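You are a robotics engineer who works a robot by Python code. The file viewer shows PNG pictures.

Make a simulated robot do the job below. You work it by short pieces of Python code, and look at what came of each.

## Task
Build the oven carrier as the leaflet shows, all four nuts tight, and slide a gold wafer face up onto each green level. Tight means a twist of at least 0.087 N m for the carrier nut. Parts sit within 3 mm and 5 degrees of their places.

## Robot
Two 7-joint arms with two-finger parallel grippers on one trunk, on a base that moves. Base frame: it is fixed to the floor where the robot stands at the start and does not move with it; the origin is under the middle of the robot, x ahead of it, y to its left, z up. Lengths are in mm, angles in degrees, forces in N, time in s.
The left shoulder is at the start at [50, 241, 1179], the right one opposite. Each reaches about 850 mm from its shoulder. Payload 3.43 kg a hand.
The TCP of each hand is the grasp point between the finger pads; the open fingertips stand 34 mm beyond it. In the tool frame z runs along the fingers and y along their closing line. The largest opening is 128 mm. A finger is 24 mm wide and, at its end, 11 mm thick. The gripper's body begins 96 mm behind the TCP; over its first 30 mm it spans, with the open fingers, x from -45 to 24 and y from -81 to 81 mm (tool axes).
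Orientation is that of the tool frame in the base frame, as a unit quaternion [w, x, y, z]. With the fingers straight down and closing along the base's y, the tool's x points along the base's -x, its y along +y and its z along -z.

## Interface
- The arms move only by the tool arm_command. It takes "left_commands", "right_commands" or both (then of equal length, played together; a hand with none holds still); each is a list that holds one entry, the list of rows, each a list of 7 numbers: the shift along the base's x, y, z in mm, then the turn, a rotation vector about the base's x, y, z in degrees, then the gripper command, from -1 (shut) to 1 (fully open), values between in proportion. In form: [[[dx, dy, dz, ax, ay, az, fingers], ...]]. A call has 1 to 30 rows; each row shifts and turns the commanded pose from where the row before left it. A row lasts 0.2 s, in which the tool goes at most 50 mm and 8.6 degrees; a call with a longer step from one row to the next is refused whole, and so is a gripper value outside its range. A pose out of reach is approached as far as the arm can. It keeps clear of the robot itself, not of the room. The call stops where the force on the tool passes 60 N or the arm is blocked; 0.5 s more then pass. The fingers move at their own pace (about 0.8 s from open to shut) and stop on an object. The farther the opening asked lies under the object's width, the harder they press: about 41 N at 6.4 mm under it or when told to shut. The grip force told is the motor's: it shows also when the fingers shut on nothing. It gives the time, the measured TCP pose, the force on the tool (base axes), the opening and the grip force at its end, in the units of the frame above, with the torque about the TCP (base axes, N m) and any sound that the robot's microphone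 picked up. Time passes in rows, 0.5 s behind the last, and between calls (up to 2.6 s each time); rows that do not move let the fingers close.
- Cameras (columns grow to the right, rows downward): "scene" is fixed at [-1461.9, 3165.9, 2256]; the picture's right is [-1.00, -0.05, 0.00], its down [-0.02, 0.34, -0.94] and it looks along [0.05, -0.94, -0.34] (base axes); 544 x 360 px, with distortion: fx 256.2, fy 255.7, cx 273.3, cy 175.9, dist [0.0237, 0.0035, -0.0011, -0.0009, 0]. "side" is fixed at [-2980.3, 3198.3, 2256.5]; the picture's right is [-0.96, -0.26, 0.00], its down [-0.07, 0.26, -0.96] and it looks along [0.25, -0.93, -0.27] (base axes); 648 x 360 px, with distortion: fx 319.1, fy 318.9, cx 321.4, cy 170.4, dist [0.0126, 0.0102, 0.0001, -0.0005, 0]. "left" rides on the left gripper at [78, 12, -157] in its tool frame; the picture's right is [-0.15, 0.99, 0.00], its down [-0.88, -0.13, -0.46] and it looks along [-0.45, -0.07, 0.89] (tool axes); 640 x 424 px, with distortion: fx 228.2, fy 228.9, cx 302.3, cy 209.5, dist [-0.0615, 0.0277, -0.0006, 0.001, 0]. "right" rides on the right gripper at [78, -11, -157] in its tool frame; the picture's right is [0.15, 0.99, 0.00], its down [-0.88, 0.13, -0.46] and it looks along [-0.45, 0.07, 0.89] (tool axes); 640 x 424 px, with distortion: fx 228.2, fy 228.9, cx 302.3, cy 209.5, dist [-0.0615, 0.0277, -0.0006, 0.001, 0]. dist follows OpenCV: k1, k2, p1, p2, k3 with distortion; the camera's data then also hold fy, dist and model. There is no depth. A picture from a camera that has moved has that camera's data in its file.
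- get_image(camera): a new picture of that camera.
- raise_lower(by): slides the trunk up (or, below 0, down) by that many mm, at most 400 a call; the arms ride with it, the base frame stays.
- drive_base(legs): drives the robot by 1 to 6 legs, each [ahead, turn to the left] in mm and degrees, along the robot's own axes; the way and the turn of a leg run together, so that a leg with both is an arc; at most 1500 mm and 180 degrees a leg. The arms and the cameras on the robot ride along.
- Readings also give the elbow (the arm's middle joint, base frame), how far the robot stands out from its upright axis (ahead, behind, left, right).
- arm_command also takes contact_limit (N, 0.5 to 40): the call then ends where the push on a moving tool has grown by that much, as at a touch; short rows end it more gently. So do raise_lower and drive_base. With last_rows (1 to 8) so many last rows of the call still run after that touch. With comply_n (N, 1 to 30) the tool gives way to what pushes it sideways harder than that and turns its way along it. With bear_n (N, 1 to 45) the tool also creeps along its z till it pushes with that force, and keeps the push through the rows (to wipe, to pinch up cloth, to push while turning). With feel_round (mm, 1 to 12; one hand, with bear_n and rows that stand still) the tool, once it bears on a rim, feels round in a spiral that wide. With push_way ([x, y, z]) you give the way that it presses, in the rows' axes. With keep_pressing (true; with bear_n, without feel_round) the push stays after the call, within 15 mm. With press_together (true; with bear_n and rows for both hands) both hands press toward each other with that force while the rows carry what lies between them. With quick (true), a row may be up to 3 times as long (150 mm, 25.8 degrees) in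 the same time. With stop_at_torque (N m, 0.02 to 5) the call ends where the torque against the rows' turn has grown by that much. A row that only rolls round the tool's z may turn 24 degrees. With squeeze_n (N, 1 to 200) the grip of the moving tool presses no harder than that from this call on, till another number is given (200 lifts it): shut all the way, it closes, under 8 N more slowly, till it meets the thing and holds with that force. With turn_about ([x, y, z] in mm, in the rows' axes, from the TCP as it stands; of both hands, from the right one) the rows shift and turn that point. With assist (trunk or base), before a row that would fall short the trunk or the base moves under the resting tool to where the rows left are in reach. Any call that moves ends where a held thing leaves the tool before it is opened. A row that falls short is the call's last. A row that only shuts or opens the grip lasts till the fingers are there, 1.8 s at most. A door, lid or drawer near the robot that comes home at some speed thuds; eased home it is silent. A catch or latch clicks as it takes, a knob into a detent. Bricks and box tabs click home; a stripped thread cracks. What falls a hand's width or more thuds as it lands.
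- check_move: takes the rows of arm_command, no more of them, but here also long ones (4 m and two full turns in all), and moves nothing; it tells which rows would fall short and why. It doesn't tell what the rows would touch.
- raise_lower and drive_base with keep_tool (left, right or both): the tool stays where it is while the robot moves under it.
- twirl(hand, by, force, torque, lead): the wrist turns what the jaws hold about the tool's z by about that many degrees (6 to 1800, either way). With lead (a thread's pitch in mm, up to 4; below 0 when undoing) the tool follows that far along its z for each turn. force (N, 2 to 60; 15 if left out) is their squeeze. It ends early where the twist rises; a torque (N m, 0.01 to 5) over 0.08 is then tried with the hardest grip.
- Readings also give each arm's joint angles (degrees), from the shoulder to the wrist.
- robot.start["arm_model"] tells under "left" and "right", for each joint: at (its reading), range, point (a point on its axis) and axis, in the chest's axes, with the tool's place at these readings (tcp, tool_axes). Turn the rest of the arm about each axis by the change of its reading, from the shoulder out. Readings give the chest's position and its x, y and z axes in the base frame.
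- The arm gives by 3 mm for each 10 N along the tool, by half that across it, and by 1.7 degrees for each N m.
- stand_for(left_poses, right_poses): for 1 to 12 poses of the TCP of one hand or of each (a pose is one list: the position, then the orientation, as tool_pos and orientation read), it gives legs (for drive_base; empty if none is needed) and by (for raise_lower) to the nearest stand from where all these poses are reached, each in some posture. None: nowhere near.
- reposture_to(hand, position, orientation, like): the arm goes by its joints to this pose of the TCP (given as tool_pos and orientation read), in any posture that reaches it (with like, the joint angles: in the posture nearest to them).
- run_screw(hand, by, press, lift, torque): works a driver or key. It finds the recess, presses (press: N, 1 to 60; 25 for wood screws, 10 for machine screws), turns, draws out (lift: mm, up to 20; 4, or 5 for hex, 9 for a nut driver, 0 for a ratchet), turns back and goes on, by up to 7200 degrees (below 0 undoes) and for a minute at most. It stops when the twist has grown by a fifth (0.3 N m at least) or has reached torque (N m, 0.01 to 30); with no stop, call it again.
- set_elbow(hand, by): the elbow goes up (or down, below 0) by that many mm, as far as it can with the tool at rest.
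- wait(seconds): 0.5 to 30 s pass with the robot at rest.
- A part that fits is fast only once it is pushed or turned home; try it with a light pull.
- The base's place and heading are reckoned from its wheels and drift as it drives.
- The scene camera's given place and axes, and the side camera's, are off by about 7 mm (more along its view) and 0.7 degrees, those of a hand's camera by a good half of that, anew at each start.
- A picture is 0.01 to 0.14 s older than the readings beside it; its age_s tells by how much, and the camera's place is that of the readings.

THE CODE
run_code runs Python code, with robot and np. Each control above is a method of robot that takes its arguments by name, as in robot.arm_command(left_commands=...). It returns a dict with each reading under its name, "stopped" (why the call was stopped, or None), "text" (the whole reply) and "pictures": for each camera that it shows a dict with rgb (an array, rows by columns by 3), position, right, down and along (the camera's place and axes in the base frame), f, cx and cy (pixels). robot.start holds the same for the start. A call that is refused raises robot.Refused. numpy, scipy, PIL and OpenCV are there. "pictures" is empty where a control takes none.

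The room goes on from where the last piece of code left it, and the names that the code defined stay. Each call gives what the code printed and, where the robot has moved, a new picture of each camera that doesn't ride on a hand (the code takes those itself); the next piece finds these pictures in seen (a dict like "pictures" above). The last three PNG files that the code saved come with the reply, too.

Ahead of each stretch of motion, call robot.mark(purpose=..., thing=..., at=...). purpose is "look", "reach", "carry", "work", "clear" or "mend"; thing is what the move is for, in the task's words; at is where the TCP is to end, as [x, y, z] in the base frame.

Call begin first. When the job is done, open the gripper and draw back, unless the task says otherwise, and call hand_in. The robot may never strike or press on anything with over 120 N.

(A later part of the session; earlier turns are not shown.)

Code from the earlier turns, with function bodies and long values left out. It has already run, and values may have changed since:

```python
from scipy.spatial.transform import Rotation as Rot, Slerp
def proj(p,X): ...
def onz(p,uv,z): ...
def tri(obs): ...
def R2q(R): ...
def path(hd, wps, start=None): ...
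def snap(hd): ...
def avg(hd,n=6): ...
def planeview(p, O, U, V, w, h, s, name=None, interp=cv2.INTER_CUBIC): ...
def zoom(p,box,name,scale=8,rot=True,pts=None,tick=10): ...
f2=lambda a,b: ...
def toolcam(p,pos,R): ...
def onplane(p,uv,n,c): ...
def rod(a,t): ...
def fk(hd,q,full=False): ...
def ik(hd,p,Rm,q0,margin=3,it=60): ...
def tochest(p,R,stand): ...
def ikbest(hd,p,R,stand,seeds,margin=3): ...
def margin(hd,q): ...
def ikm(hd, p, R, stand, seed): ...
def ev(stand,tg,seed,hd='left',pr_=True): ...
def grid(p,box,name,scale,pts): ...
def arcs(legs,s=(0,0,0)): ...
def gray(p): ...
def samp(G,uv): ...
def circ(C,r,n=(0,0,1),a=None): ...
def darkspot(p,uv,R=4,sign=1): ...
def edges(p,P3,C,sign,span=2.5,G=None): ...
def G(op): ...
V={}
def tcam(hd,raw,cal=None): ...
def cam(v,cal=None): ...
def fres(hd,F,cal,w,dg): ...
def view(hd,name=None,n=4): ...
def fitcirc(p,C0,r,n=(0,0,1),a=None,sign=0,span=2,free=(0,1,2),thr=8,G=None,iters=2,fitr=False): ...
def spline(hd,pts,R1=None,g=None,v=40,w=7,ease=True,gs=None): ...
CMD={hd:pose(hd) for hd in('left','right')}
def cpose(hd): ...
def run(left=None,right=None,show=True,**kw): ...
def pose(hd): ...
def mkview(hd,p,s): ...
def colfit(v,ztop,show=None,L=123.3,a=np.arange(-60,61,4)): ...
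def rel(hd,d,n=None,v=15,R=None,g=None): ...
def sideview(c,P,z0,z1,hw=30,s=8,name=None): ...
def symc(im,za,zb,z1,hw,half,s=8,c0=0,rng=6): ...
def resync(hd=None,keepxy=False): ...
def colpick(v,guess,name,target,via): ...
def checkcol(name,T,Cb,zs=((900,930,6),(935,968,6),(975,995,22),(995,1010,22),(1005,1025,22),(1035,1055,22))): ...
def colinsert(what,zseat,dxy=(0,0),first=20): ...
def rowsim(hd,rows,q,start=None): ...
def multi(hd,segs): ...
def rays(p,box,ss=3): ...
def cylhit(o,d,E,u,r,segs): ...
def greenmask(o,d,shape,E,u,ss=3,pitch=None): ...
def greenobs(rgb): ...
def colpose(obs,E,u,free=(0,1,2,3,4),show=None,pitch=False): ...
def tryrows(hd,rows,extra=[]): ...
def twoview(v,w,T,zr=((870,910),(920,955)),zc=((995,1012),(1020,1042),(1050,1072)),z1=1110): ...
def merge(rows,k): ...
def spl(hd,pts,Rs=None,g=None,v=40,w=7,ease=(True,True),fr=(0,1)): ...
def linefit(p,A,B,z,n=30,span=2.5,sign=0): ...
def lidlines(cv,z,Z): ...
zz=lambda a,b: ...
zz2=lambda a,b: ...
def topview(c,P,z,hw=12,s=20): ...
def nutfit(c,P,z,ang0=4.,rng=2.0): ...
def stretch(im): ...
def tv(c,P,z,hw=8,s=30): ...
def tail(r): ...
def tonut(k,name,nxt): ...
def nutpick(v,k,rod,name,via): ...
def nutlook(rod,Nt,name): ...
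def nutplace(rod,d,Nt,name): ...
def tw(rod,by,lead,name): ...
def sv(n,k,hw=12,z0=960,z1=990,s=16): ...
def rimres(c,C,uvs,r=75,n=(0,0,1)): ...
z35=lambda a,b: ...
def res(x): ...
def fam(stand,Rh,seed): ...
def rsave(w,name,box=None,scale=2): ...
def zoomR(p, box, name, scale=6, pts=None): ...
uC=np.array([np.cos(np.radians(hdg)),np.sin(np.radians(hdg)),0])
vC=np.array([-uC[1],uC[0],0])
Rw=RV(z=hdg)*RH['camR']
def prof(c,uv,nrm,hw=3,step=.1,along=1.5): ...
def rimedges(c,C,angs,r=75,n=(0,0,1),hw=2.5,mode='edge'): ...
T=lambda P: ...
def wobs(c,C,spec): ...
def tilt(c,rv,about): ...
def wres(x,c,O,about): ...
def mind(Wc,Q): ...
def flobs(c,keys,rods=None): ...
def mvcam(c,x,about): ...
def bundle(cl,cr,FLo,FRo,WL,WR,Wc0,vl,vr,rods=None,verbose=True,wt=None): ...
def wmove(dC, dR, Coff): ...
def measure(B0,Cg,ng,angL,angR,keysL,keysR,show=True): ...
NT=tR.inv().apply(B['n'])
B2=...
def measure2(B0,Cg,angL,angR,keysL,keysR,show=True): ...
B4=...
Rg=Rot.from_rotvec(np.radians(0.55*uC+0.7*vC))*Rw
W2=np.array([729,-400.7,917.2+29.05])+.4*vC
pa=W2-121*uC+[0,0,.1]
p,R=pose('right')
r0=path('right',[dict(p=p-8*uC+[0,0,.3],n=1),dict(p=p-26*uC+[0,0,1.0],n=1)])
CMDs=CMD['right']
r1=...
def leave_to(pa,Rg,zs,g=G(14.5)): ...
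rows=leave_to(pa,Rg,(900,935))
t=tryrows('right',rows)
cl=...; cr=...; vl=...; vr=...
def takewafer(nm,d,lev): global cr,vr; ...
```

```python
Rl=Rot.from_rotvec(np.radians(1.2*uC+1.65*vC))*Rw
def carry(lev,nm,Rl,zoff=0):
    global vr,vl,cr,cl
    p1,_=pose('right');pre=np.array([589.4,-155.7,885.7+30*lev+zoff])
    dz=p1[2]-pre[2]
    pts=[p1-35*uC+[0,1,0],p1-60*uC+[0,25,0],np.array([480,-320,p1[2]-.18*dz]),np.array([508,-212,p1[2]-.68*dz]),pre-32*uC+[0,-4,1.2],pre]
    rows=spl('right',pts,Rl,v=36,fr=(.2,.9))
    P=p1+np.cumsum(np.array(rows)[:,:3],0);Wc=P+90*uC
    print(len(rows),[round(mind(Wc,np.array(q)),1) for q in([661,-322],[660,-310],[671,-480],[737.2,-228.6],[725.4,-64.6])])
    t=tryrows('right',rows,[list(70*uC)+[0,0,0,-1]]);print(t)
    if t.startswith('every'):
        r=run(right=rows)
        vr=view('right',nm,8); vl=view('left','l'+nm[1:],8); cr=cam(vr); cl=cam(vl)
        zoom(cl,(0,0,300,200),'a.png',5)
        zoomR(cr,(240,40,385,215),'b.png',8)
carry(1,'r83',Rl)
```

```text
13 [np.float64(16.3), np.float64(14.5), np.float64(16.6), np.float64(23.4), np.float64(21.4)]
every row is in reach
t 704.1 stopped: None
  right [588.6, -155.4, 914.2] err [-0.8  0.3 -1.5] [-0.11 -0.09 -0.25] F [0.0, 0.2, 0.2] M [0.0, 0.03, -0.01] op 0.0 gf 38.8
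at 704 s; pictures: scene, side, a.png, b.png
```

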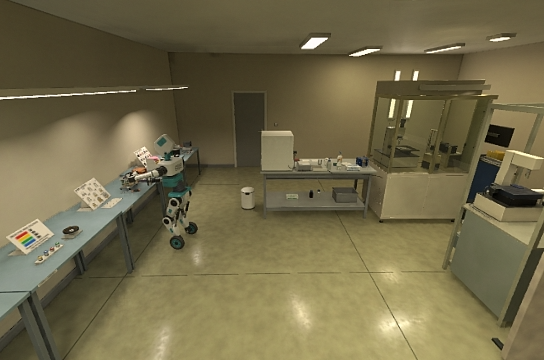

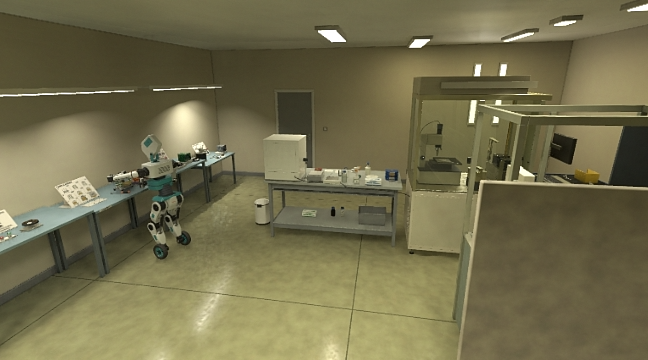

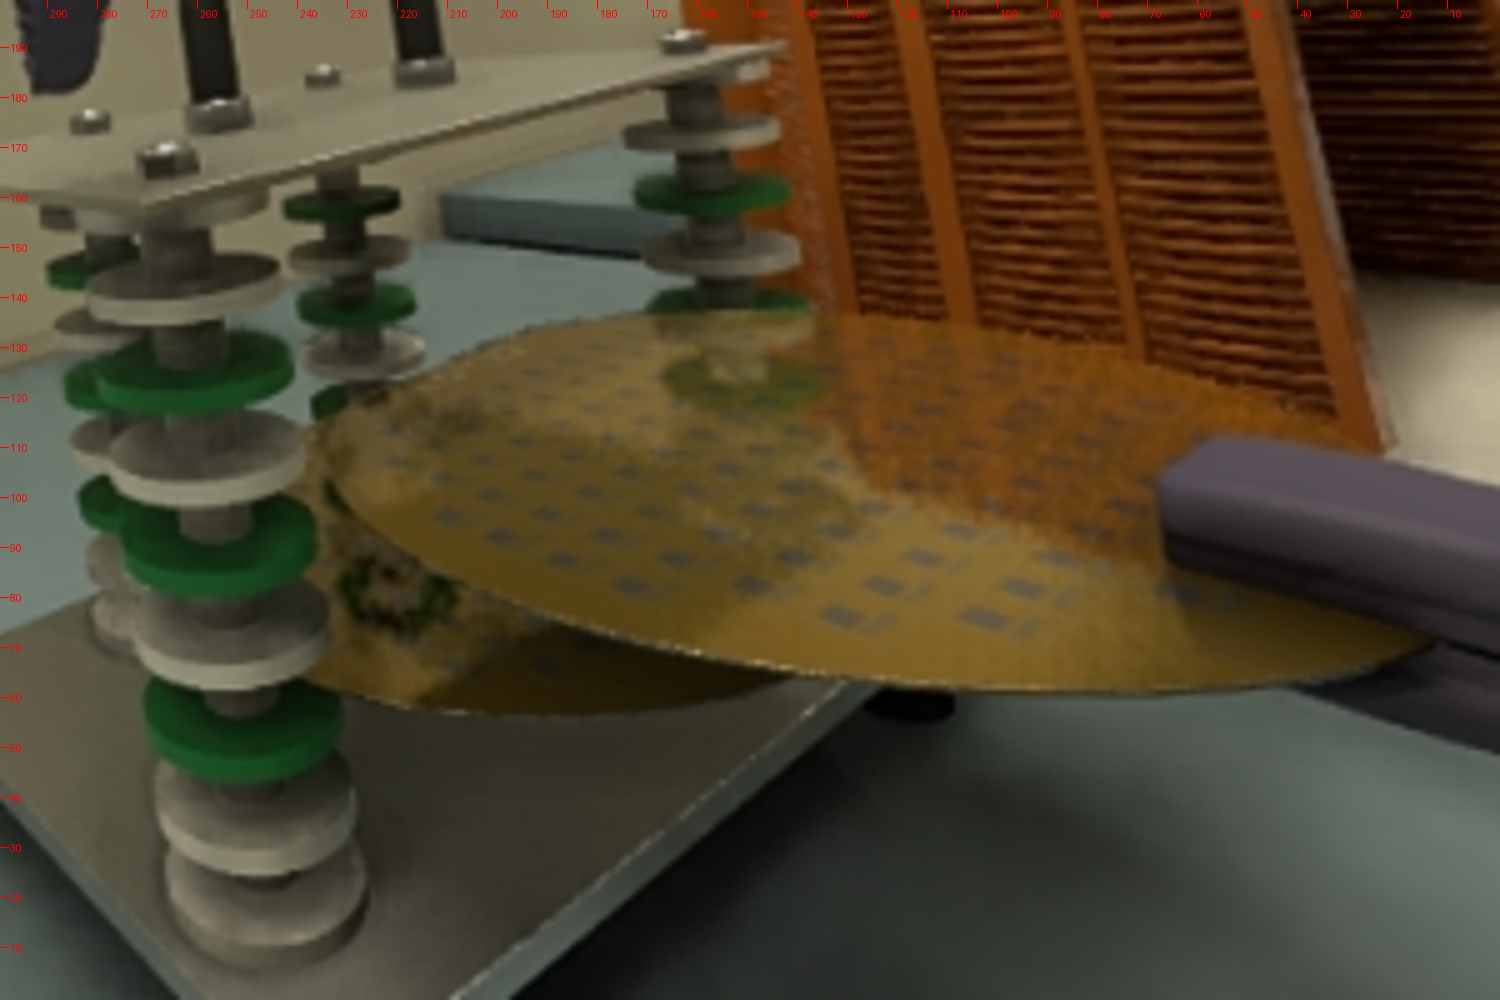

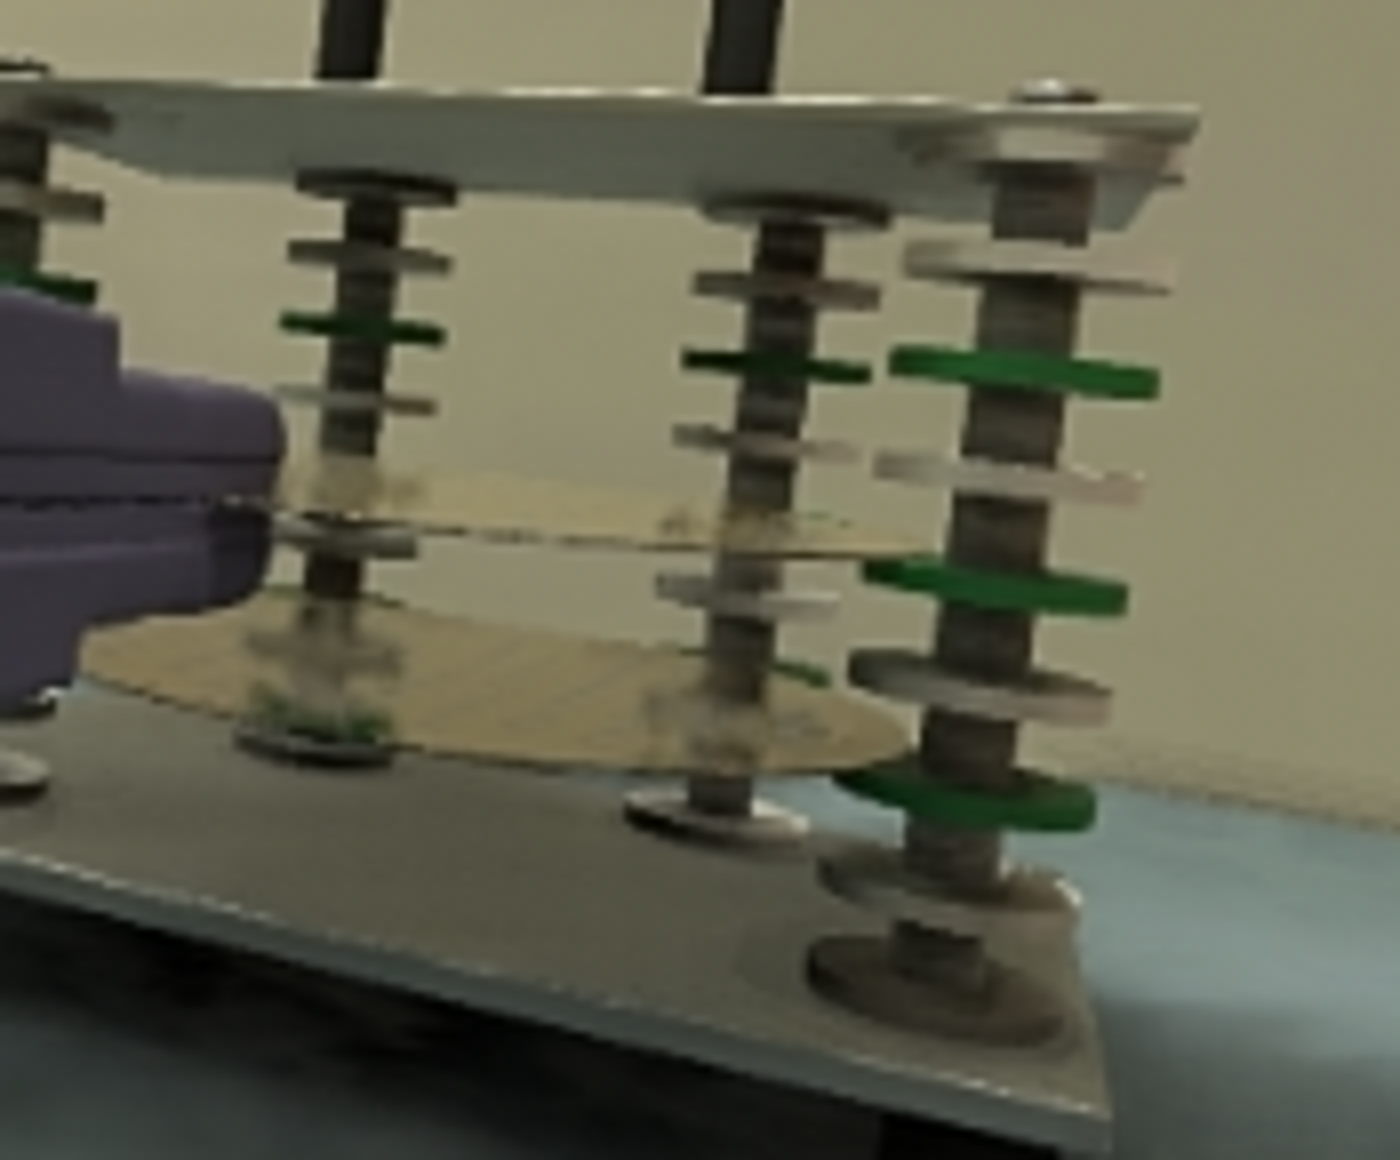

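```python
Coff=np.array([0.4,-1.6,87.])
kL3=[('FL',0),('FL',1),('FL',2),('FR',2),('RR',1),('RR',2),('RL',1),('RL',2)]
kR3=[('FR',1),('FR',2),('RR',2),('RL',2)]
def measure(B0,Cg,ng,angL,angR,keysL,keysR,show=True,tip=None):
    FLo=flobs(cl,keysL);FRo=flobs(cr,keysR)
    Bx=dict(L=mvcam(cl,B0['x'][:6],vl['pos']),C=Cg,n=ng)
    tp=vr['pos'];Cr=tp+vr['R'].apply(Coff);nr=vr['R'].apply(NT);Rr=cr
    for it,hw in enumerate((4,2,1.8)):
        El=[e for e in rimedges(Bx['L'],Bx['C']+.35*Bx['n'],angL,n=Bx['n'],hw=hw) if e[3]>8]
        Er=[e for e in rimedges(Rr,Cr,angR,n=nr,hw=2.6 if it else 3.5,mode='dark') if e[3]>25]
        Bx=bundle(cl,cr,FLo,FRo,[e[1] for e in El],[(0,[e[1] for e in Er])],Cg,vl,vr,verbose=it==2)
        Rr,Cr,nr=Bx['R'],Bx['C'],Bx['n']
    print([(o[0],o[1],list(map(float,o[3]))) for o in FLo+FRo])
    print([(int(a),round(float(o),1)) for a,_,o,q in El]);print([(int(a),round(float(o),1)) for a,_,o,q in Er])
    if show:
        zoom(cl,(0,30,300,200),'a.png',5,pts=proj(Bx['L'],circ(Bx['C'],75,Bx['n'],np.arange(0,360,6))))
        zoomR(Bx['R'],(280,65,330,200),'b.png',11,np.vstack([proj(Bx['R'],circ(Bx['C'],75,Bx['n'],np.arange(0,360,12)))]))
    return Bx
p,R=pose('right')
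B5=measure(B2,p+R.apply(Coff)+4*uC,np.array([0,0,1.]),list(range(36,166,4))+list(range(232,336,4)),range(208,254,3),kL3,kR3)
```

```text
camL [ 2.71 -1.96  0.06 -0.   -0.34  0.17] camR [ 3.6  -0.29  0.36 -0.07  0.22 -0.12]
rods [ 0.5   0.11 -0.24 -0.22 -0.15  0.03 -0.35  0.19] span 164.24910819690058 rms 1.394610758835741
wafer [ 679.24 -149.5   913.99] nose-down -0.2048266612581814 left-down 0.0009869048059921142 sd [0.59 0.57 0.26 0.13 0.12]
to front mid: along -51.9 lateral(left+) 0.75 +-0.51 | to rear mid: along -138.9 lateral 0.71
TCP [ 592.2  -155.69  914.56] wafer in tool [-0.46 -2.14 87.23] [-0.02 -1.   -0.03]
[('FL', 0, [-0.64, -3.14, 0.96]), ('FL', 1, [-0.86, -2.1, 0.98]), ('FL', 2, [-0.28, -1.51, 0.91]), ('FR', 2, [-2.14, -0.86, 0.77]), ('RR', 1, [-0.56, -0.92, 0.81]), ('RR', 2, [-0.59, -1.11, 0.51]), ('RL', 1, [-1.17, -1.23, 0.97]), ('RL', 2, [-0.29, -1.27, 0.48]), ('FR', 1, [0.11, 0.93, 0.87]), ('FR', 2, [-0.51, 0.97, 0.94]), ('RR', 2, [-0.46, 0.81, 0.72]), ('RL', 2, [-0.48, 1.19, 0.68])]
[(36, 0.7), (40, 1.1), (44, -0.6), (48, -1.0), (52, 0.6), (56, 0.9), (60, -1.1), (64, 0.6), (68, 0.6), (72, 0.5), (76, 0.6), (80, 0.6), (84, 0.4), (88, -0.5), (92, 0.2), (96, 0.3), (100, 0.1), (104, -0.6), (108, -0.6), (112, -0.6), (116, -0.4), (120, -0.4), (124, -0.1), (128, 0.7), (132, -0.4), (136, 0.4), (140, 0.7), (144, 0.9), (148, -0.8), (152, -0.2), (156, 0.1), (160, -0.1), (164, 0.5), (232, 0.1), (236, -1.3), (240, 0.0), (244, 0.3), (248, 0.4), (252, 0.7), (256, -1.1), (260, -0.0), (264, -0.1), (268, -0.1), (272, 0.1), (276, -0.1), (280, 0.2), (284, -0.1), (288, 0.3), (296, -0.1), (300, 0.0), (304, 0.1), (308, 0.1), (312, 0.4), (316, 0.6), (320, -0.8), (324, -0.3), (328, 0.3), (332, -0.1)]
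[(208, 0.2), (211, -0.2), (214, 0.0), (217, -0.1), (220, 0.0), (223, 0.3), (226, 0.0), (229, 0.1), (232, 0.3), (235, -0.4), (238, -0.3), (241, -0.1), (244, 0.0), (247, 0.0), (250, 0.0), (253, -0.4)]
at 704 s; pictures: a.png, b.png
```

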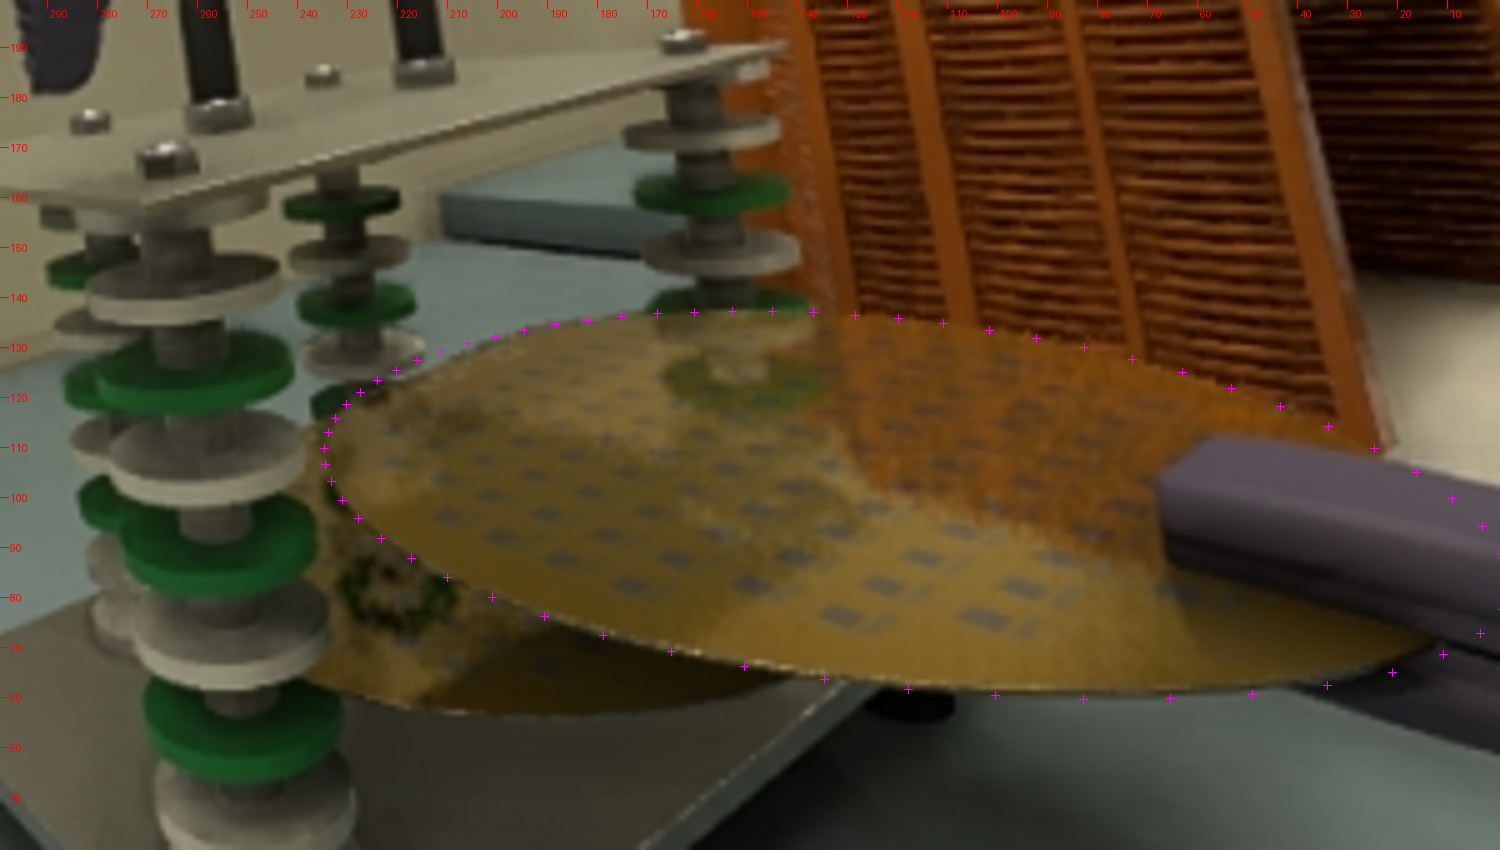

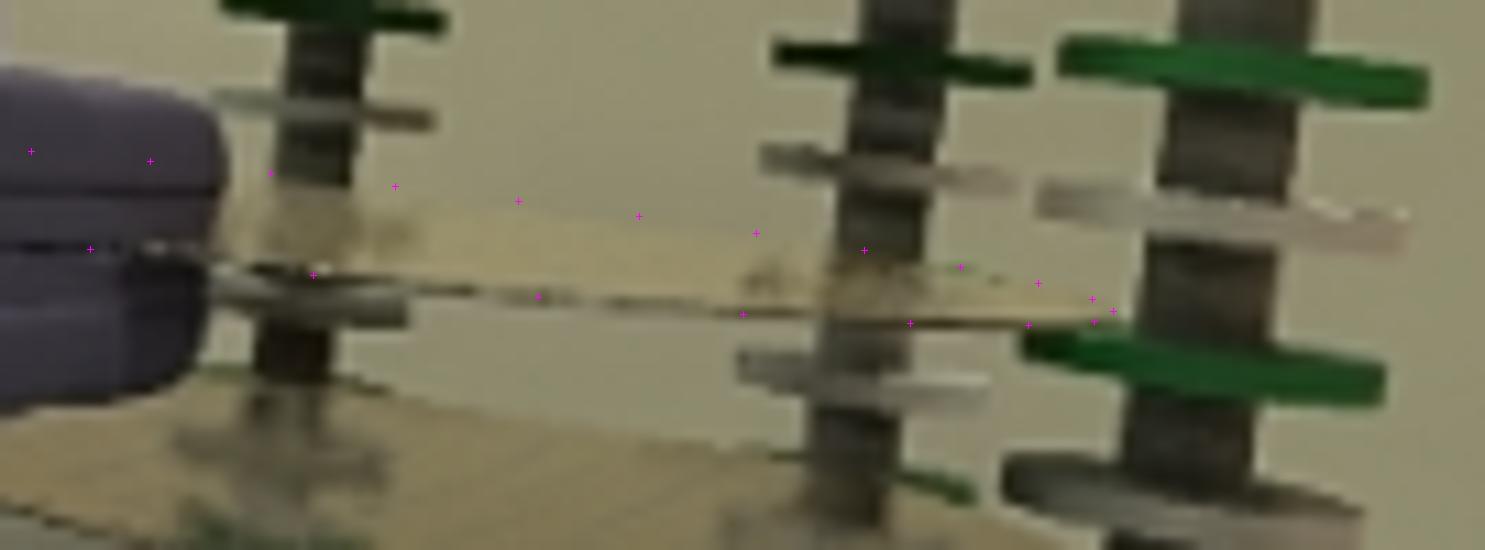

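```python
def slidein(al,lat,dz0,dz,dR):
    pA,RA=wmove(12*uC+lat*vC+[0,0,dz0],dR,Coff)
    rows=path('right',[dict(p=pA,R=RA,n=1),dict(p=pA+(al-22)*uC+[0,0,-.3],n=4),dict(p=pA+(al-12.1)*uC+[0,0,-1.8],n=2),dict(p=pA+(al-12)*uC+[0,0,dz-dz0],n=2)])
    return run(right=rows,contact_limit=3)
r=slidein(67.8,-.3,0,-4.0,Rot.from_rotvec(np.radians(.3*vC)))
vr=view('right','r84',8); vl=view('left','l84',8); cr=cam(vr); cl=cam(vl)
kL4=[('FL',0),('FL',1),('FL',2),('FR',2),('RR',2),('RL',2)]
kR4=[('FR',2),('RR',2),('RL',2),('FR',1)]
B6=measure(B2,B5['C']+67.8*uC-.3*vC+[0,0,-4],np.array([0,0,1.]),list(range(124,166,4))+list(range(216,250,4))+list(range(284,326,4)),range(208,246,3),kL4,kR4)
```

```text
t 707.4 stopped: None
  right [656.0, -150.5, 911.7] err [-1.05  0.59 -0.46] [-0.04  0.01 -0.19] F [0.6, 0.1, -0.1] M [0.03, -0.05, -0.01] op 0.0 gf 38.2
camL [ 3.04 -1.78  0.26 -0.07 -0.22  0.05] camR [ 4.99 -1.47 -0.2  -0.22  0.08  0.01]
rods [ 0.17  0.3  -0.1  -0.04 -0.   -0.02 -0.42 -0.03] span 164.40299871102394 rms 0.8845186903462613
wafer [ 748.28 -147.33  910.59] nose-down -0.11222661944662012 left-down 0.49842367019866035 sd [0.73 0.91 0.37 0.19 0.21]
to front mid: along 17.1 lateral(left+) -1.94 +-0.90 | to rear mid: along -69.8 lateral -2.31
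TCP [ 660.99 -151.97  911.5 ] wafer in tool [ 1.39 -2.26 87.38] [-0.03 -1.   -0.04]
[('FL', 0, [-0.59, -3.13, 0.97]), ('FL', 1, [-0.93, -2.41, 0.96]), ('FL', 2, [-0.31, -1.65, 0.92]), ('FR', 2, [-2.18, -0.96, 0.76]), ('RR', 2, [-0.42, -1.15, 0.5]), ('RL', 2, [-0.28, -1.2, 0.52]), ('FR', 2, [-0.62, 2.19, 0.93]), ('RR', 2, [-0.62, 2.0, 0.6]), ('RL', 2, [-0.8, 2.3, 0.62]), ('FR', 1, [0.37, 2.07, 0.9])]
[(124, -0.0), (128, -0.1), (132, 0.0), (136, -0.5), (140, 0.0), (144, 0.0), (148, 0.2), (152, 0.1), (156, 0.4), (160, 0.6), (164, 0.2), (216, -0.4), (220, 0.4), (224, 0.4), (228, 0.6), (232, 0.6), (236, -0.1), (240, -0.7), (244, 0.3), (248, -0.2), (284, 0.3), (288, 0.3), (292, -0.2), (296, -0.1), (300, 0.2), (304, -0.0), (308, -0.1), (312, -0.2), (316, -0.0), (320, 0.3), (324, -1.0)]
[(208, 0.1), (211, -0.1), (214, -0.1), (217, -0.1), (220, 0.0), (223, 0.3), (226, 0.0), (235, 0.3), (238, -0.3), (241, -0.2), (244, -0.3)]
at 707 s; pictures: scene, side, a.png, b.png
```

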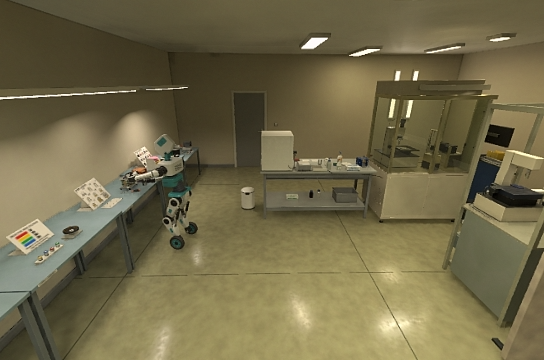

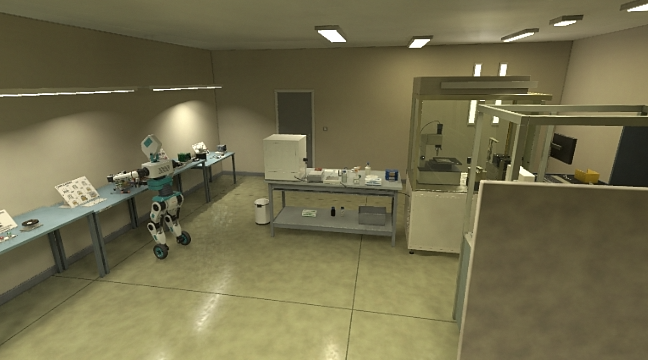

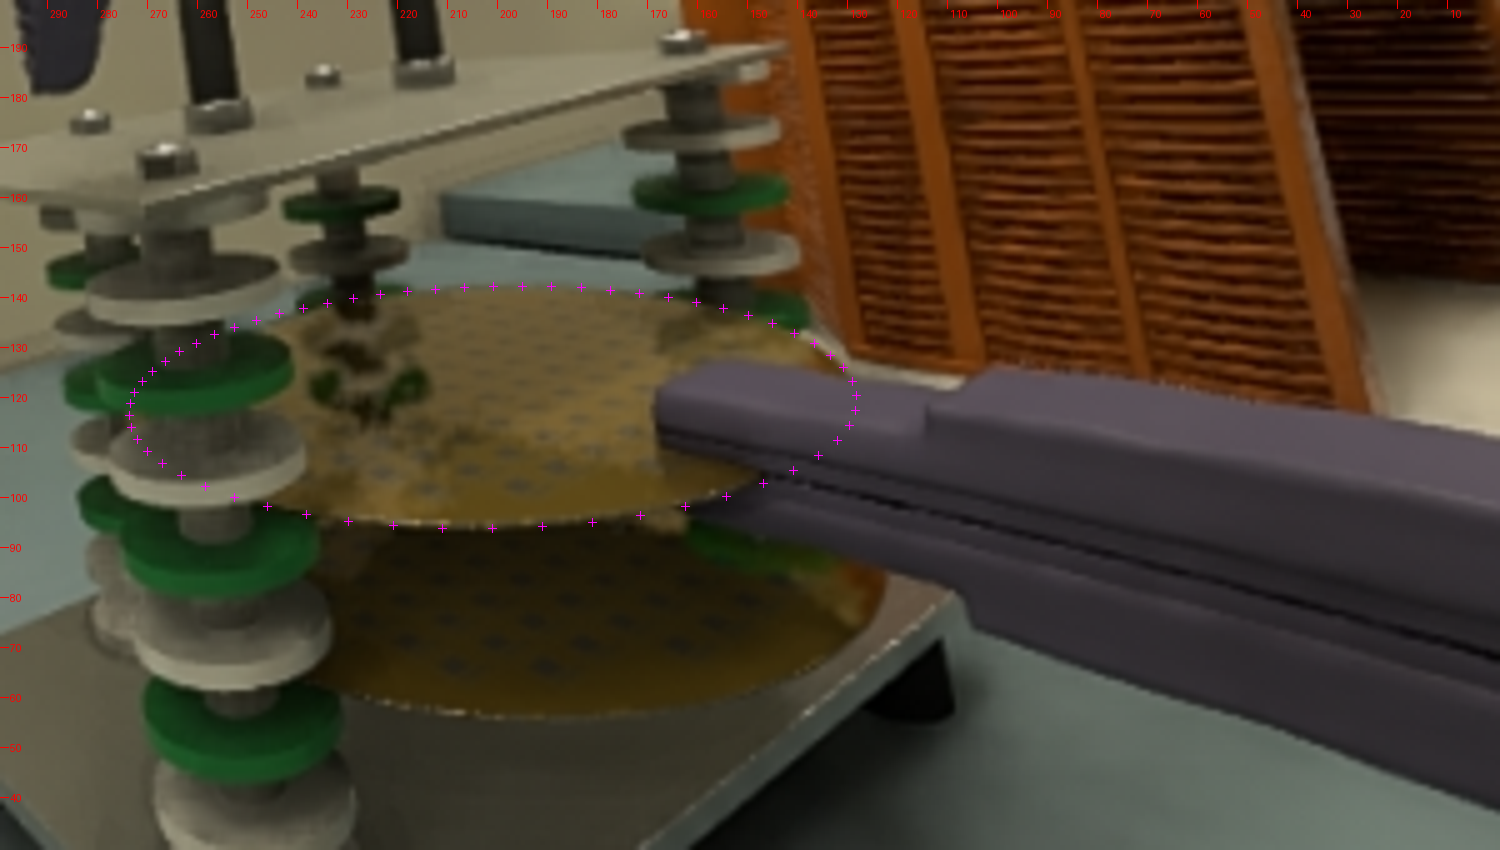

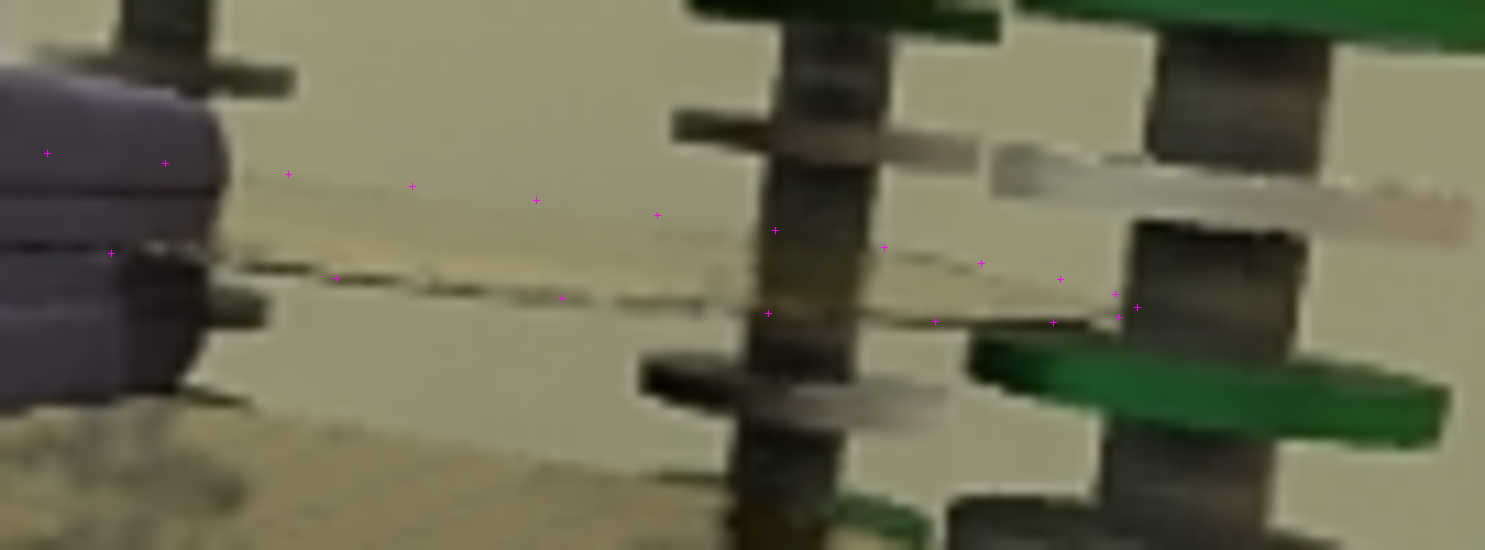

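```python
robot.mark(purpose='clear',thing='gold wafer on the middle green level',at=list(map(float,pose('right')[0]-45*uC)))
r=run(right=[[0,0,0,0,0,0,G(14.5)]])
vr=view('right','r85',8); vl=view('left','l85',8); cr=cam(vr); cl=cam(vl)
B7=measure2(B6,np.array([747.3,-145.6,909.4]),list(range(124,170,4))+list(range(236,246,4))+list(range(284,322,4)),range(208,244,3),kL4,kR4[:3])
```

```text
t 708.2 stopped: None
  right [655.7, -150.4, 910.8] err [-1.35  0.69 -1.36] [-0.04  0.01 -0.19] F [-0.12, -0.06, 0.41] M [0.01, 0.02, 0.03] op 14.2 gf 0.0
camL [ 3.01 -1.83  0.04 -0.09 -0.34  0.03] camR [ 2.79 -1.5  -0.55 -0.02  0.19 -0.2 ]
rods [ 0.29  0.08 -0.22  0.15 -0.06  0.07 -0.27 -0.11] span 164.5860592802671 rms 0.9261152942676889
wafer [ 748.29 -149.86  908.79] nose-down 0.11369231872151211 left-down 0.7072791923988478 sd [0.92 1.17 0.48 0.2  0.24]
to front mid: along 16.9 lateral(left+) -4.47 +-1.18 | to rear mid: along -69.9 lateral -4.82
TCP [ 658.49 -151.9   910.25] wafer in tool [ 3.83 -1.99 89.73] [-0.03 -1.   -0.04]
[(124, -0.3), (128, -0.0), (132, -0.4), (136, 0.1), (140, 0.1), (144, 0.0), (148, 0.2), (152, 0.0), (156, 0.3), (160, -0.0), (164, -0.0), (168, -0.1), (236, -0.3), (240, -1.1), (244, 0.9), (284, 0.5), (288, 0.2), (292, 0.1), (296, 0.1), (300, 0.2), (304, 0.1), (308, -0.0), (312, -0.2), (316, -0.4), (320, -0.5)]
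[(208, -0.2), (211, 0.0), (214, -0.1), (217, 0.0), (220, 0.3), (223, 0.1), (226, -0.8), (232, 0.3), (235, 0.3), (238, -0.2), (241, -0.5)]
at 708 s; pictures: scene, side, a.png, b.png
```

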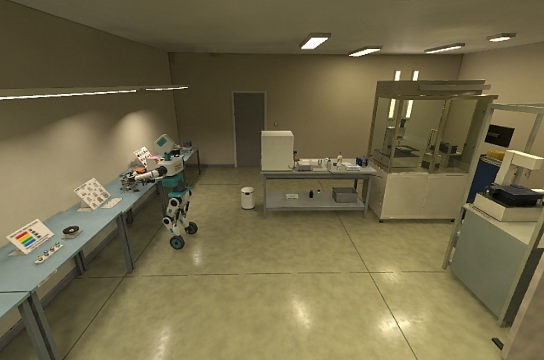

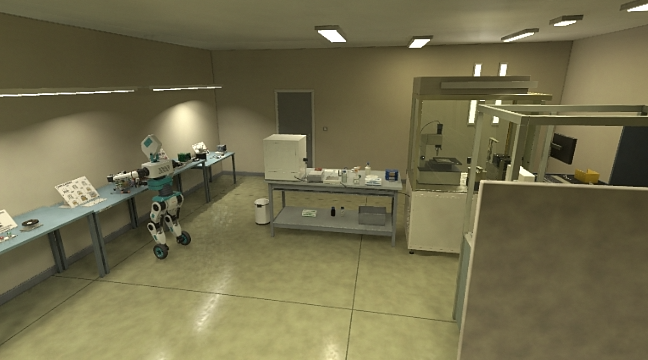

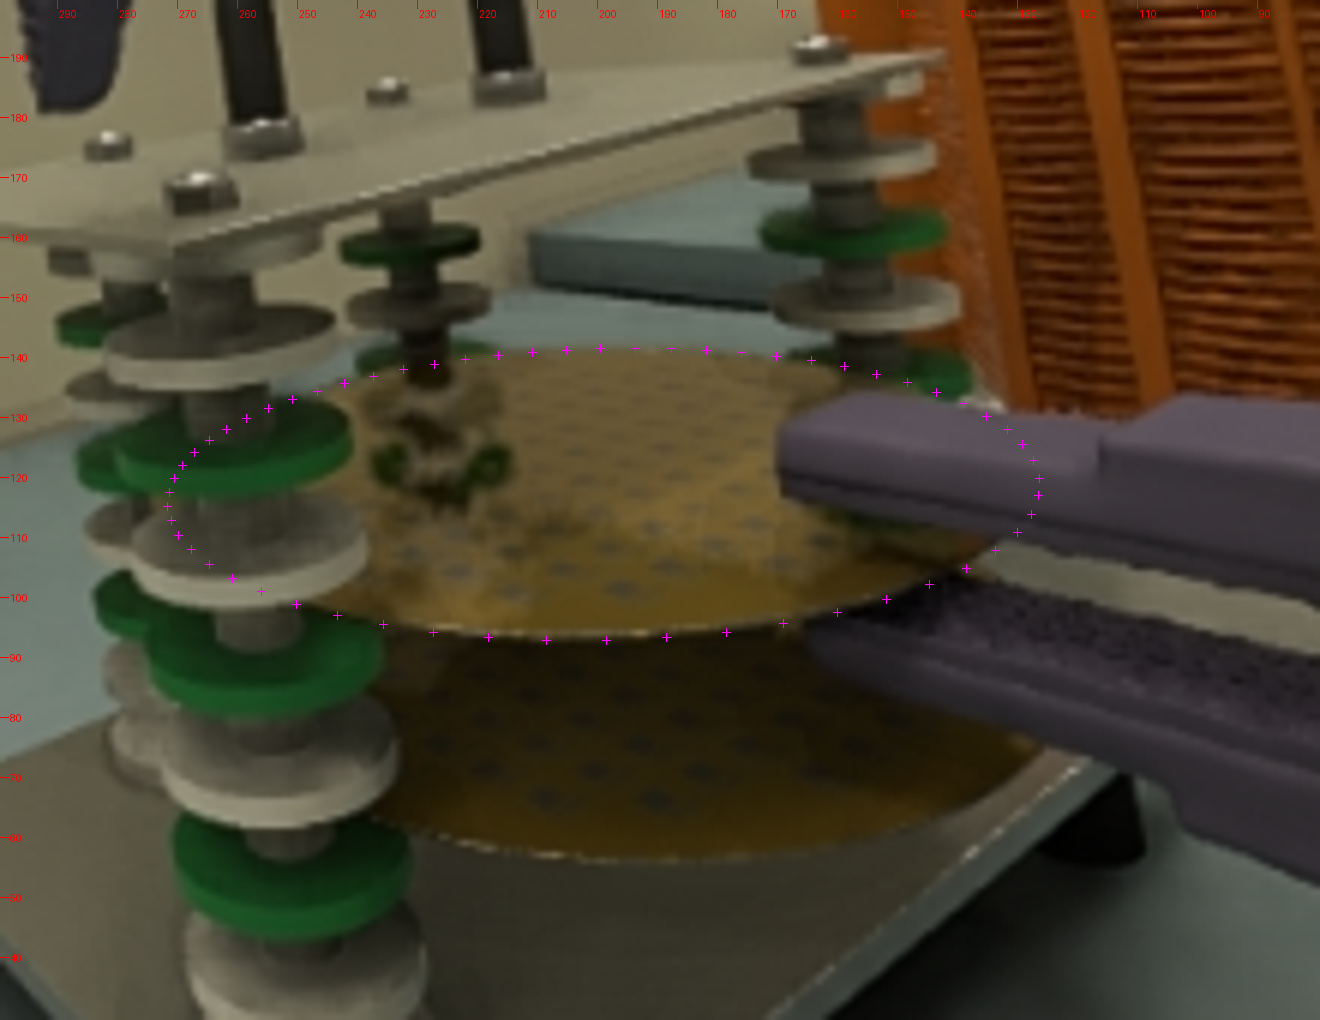

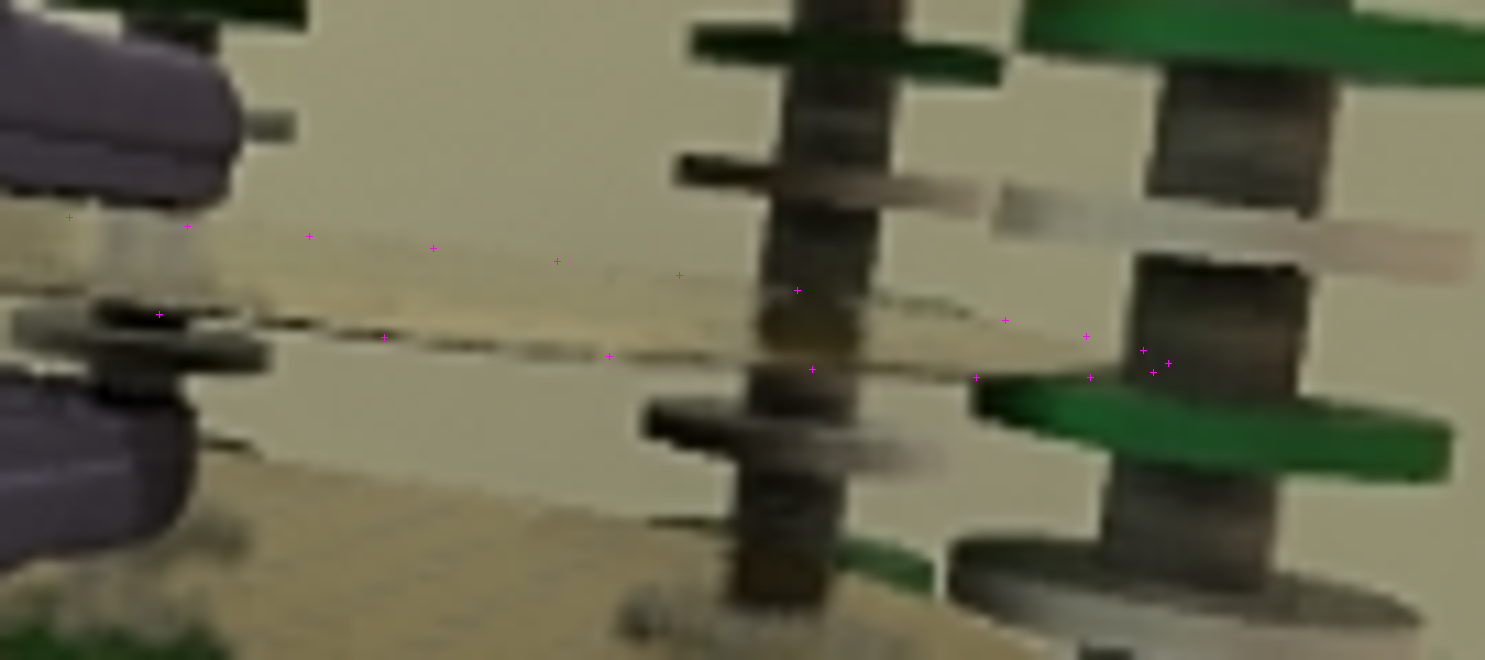

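```python
ms={}
for nm,fn,bx in(('r73','a.png',(195,55,275,250)),('r81','b.png',(220,55,300,250)),('r82a','c.png',(210,45,300,250))):
    c=cam(V[nm]);q=dict(c);q['rgb']=np.clip(255*(c['rgb']/255.)**.65,0,255).astype(np.uint8)
    ms[nm]=(c,zoomR(q,bx,fn,8))
```

```text
at 708 s; pictures: a.png, b.png, c.png
```

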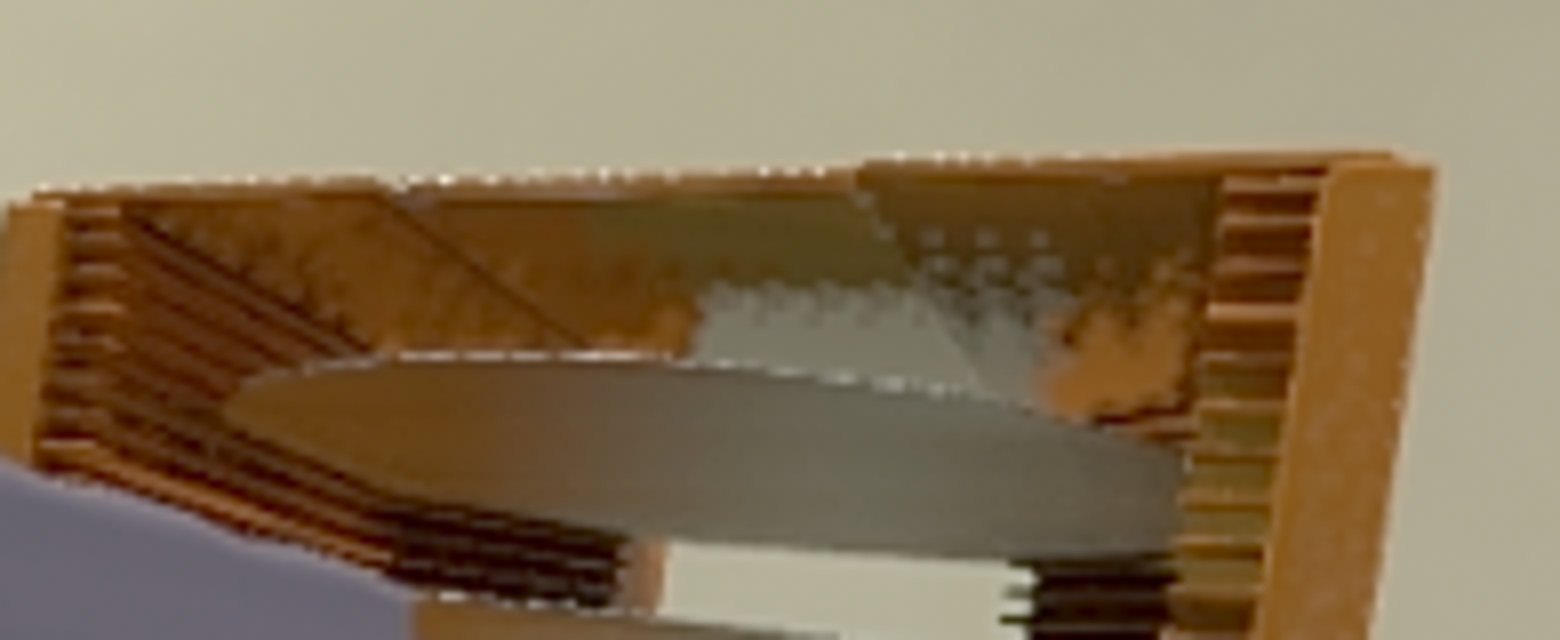

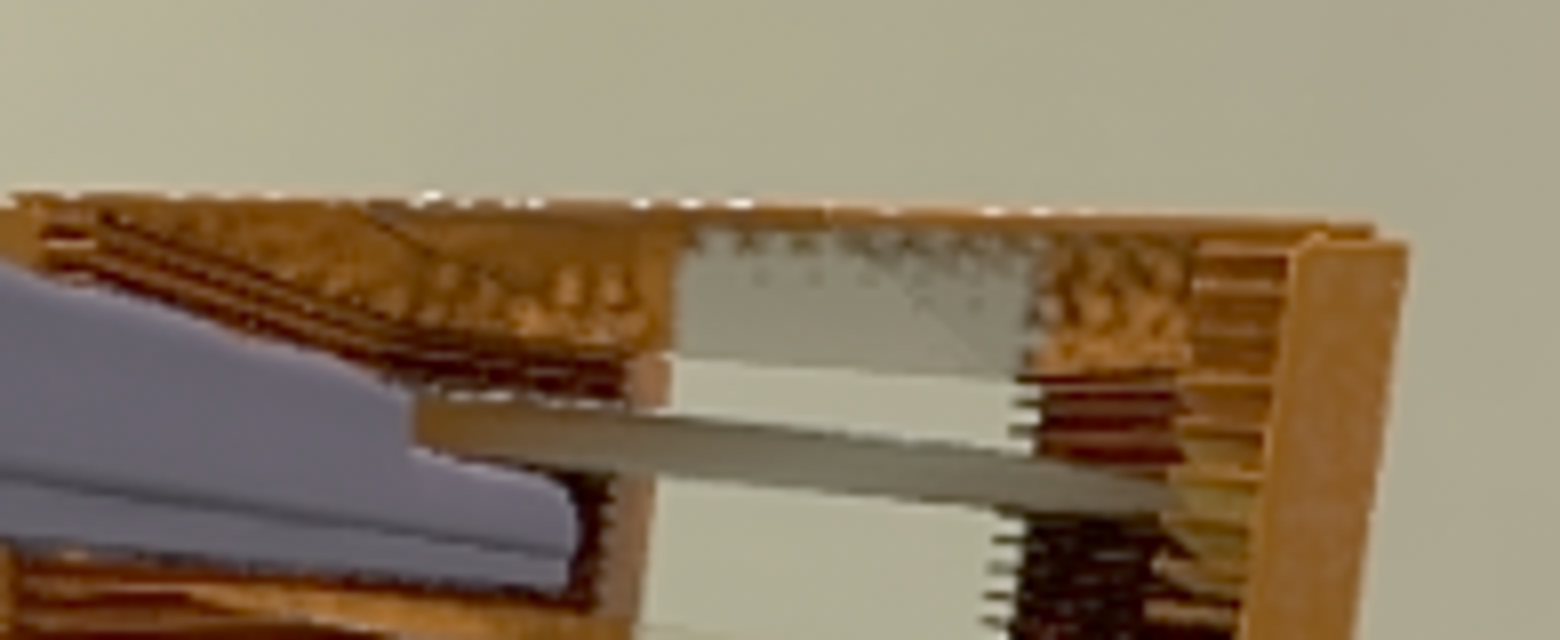

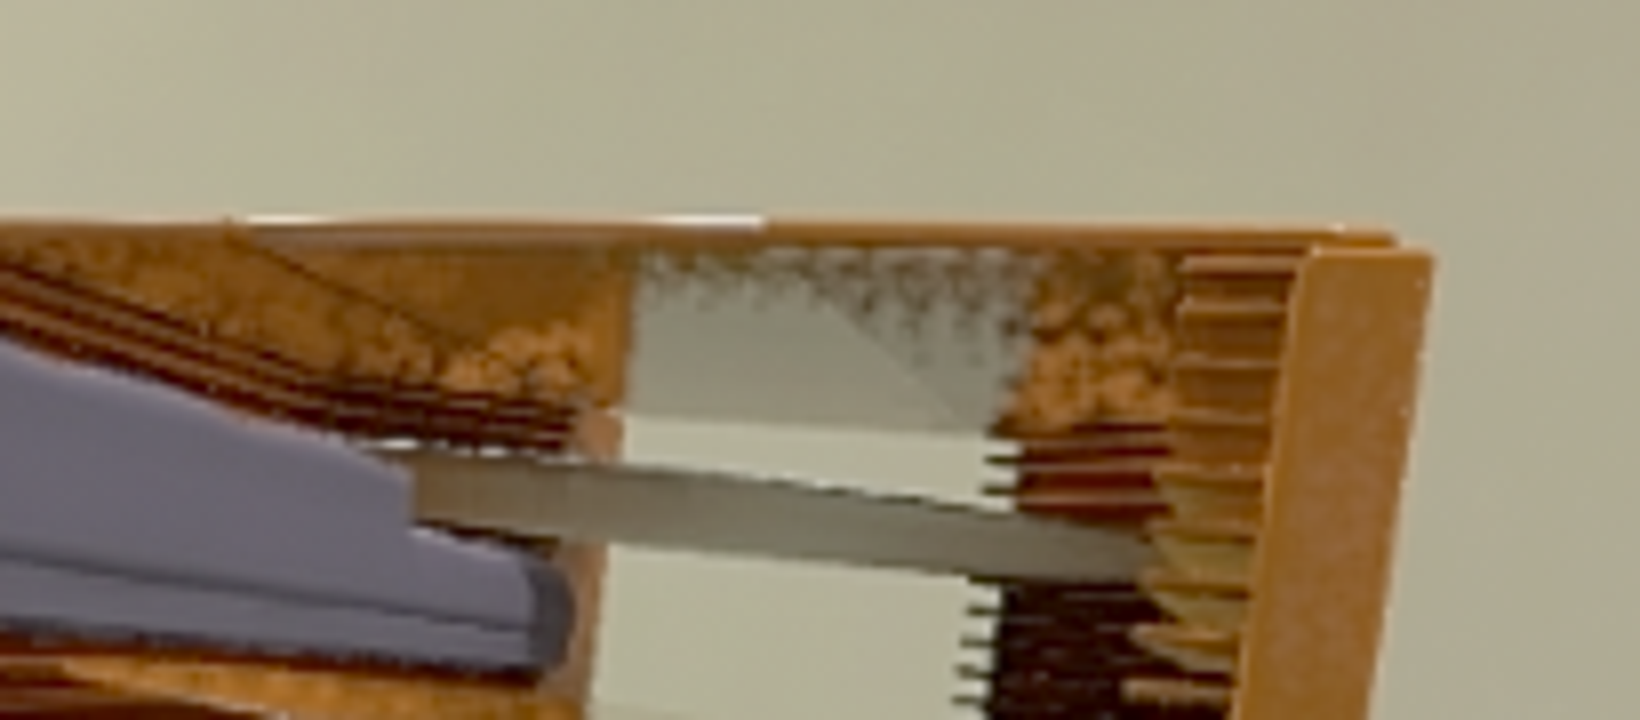

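```python
def T3(pp):
    X,res=tri([(ms[k][0],np.array(ms[k][1](*p))) for k,p in pp.items()]);print(X,res);return X
T3({'r73':(862,162),'r81':(830,205),'r82a':(765,217)})
T3({'r73':(372,192),'r81':(362,207),'r82a':(228,230)})
T3({'r73':(1392,152),'r81':(1375,224),'r82a':(1395,232)})
for k,pp in(('r73',[(450,207),(640,199),(800,194)]),('r81',[(450,222),(600,226),(780,228)]),('r82a',[(330,250),(500,248),(700,248)])):
    c,m=ms[k]
    for z in(992,993,994): print(k,z,[onz(c,np.array(m(*p)),z)[:2].round(1) for p in pp])
```

```text
[ 665.76 -434.14 1000.2 ] [array([-0.1,  0.3]), array([-0.4, -0.4]), array([0.6, 0.1])]
[ 663.69 -372.68  999.  ] [array([-0.3, -0.6]), array([-0.2,  0.9]), array([ 0.6, -0.5])]
[ 665.26 -488.07  998.72] [array([-0.2, -1.3]), array([-0.3,  0.6]), array([0.5, 0.9])]
r73 992 [array([ 651.4, -390.7]), array([ 651.6, -414.5]), array([ 652.2, -432.5])]
r73 993 [array([ 654.3, -389.1]), array([ 654.5, -413.2]), array([ 655.1, -431.5])]
r73 994 [array([ 657.2, -387.4]), array([ 657.4, -411.9]), array([ 658. , -430.5])]
r81 992 [array([ 638.5, -400.7]), array([ 639.8, -417.8]), array([ 639.6, -437.3])]
r81 993 [array([ 643.5, -397.9]), array([ 644.9, -415.6]), array([ 644.6, -435.6])]
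r81 994 [array([ 648.5, -395.2]), array([ 649.9, -413.3]), array([ 649.7, -433.9])]
r82a 992 [array([ 641.4, -400.3]), array([ 641. , -418.6]), array([ 641.2, -437.5])]
r82a 993 [array([ 645.7, -397.5]), array([ 645.3, -416.3]), array([ 645.5, -435.8])]
r82a 994 [array([ 650.1, -394.8]), array([ 649.6, -414.1]), array([ 649.9, -434.1])]
at 708 s; pictures: none, as the robot has not moved
```

```python
pa3=pa+[0,0,29.0]
robot.mark(purpose='reach',thing='gold wafer (top of the cassette)',at=list(map(float,pa3+31*uC)))
rows=leave_to(pa3,Rg,(928,964))
for w in rows[4:]: w[6]=G(10.8)
t=tryrows('right',rows,[list(31*uC)+[0,0,0,G(10.8)],list(-160*uC)+[0,0,0,-1]]);print(t)
if t.startswith('every'):
    r=run(right=rows)
    vr=view('right','r86',8); vl=view('left','l86',8); cr=cam(vr); cl=cam(vl)
    pts=np.vstack([proj(cr,circ(np.array([727,-400.7,z]),75,(0,0,1),np.arange(0,360,10))) for z in (974.7,)]+[proj(cr,[[667,y,997.4] for y in(-380,-400,-420)])])
    zoomR(cr,(250,75,340,240),'a.png',8,pts)
    zoom(cl,(80,30,300,200),'b.png',6)
```

```text
every row is in reach
t 711.0 stopped: None
  right [607.0, -408.1, 974.8] err [-1.29  0.96 -0.55] [-0.12  0.02  0.15] F [0.8, 1.0, -0.7] M [0.01, 0.04, 0.03] op 10.8 gf 0.0
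at 711 s; pictures: scene, side, a.png, b.png
```

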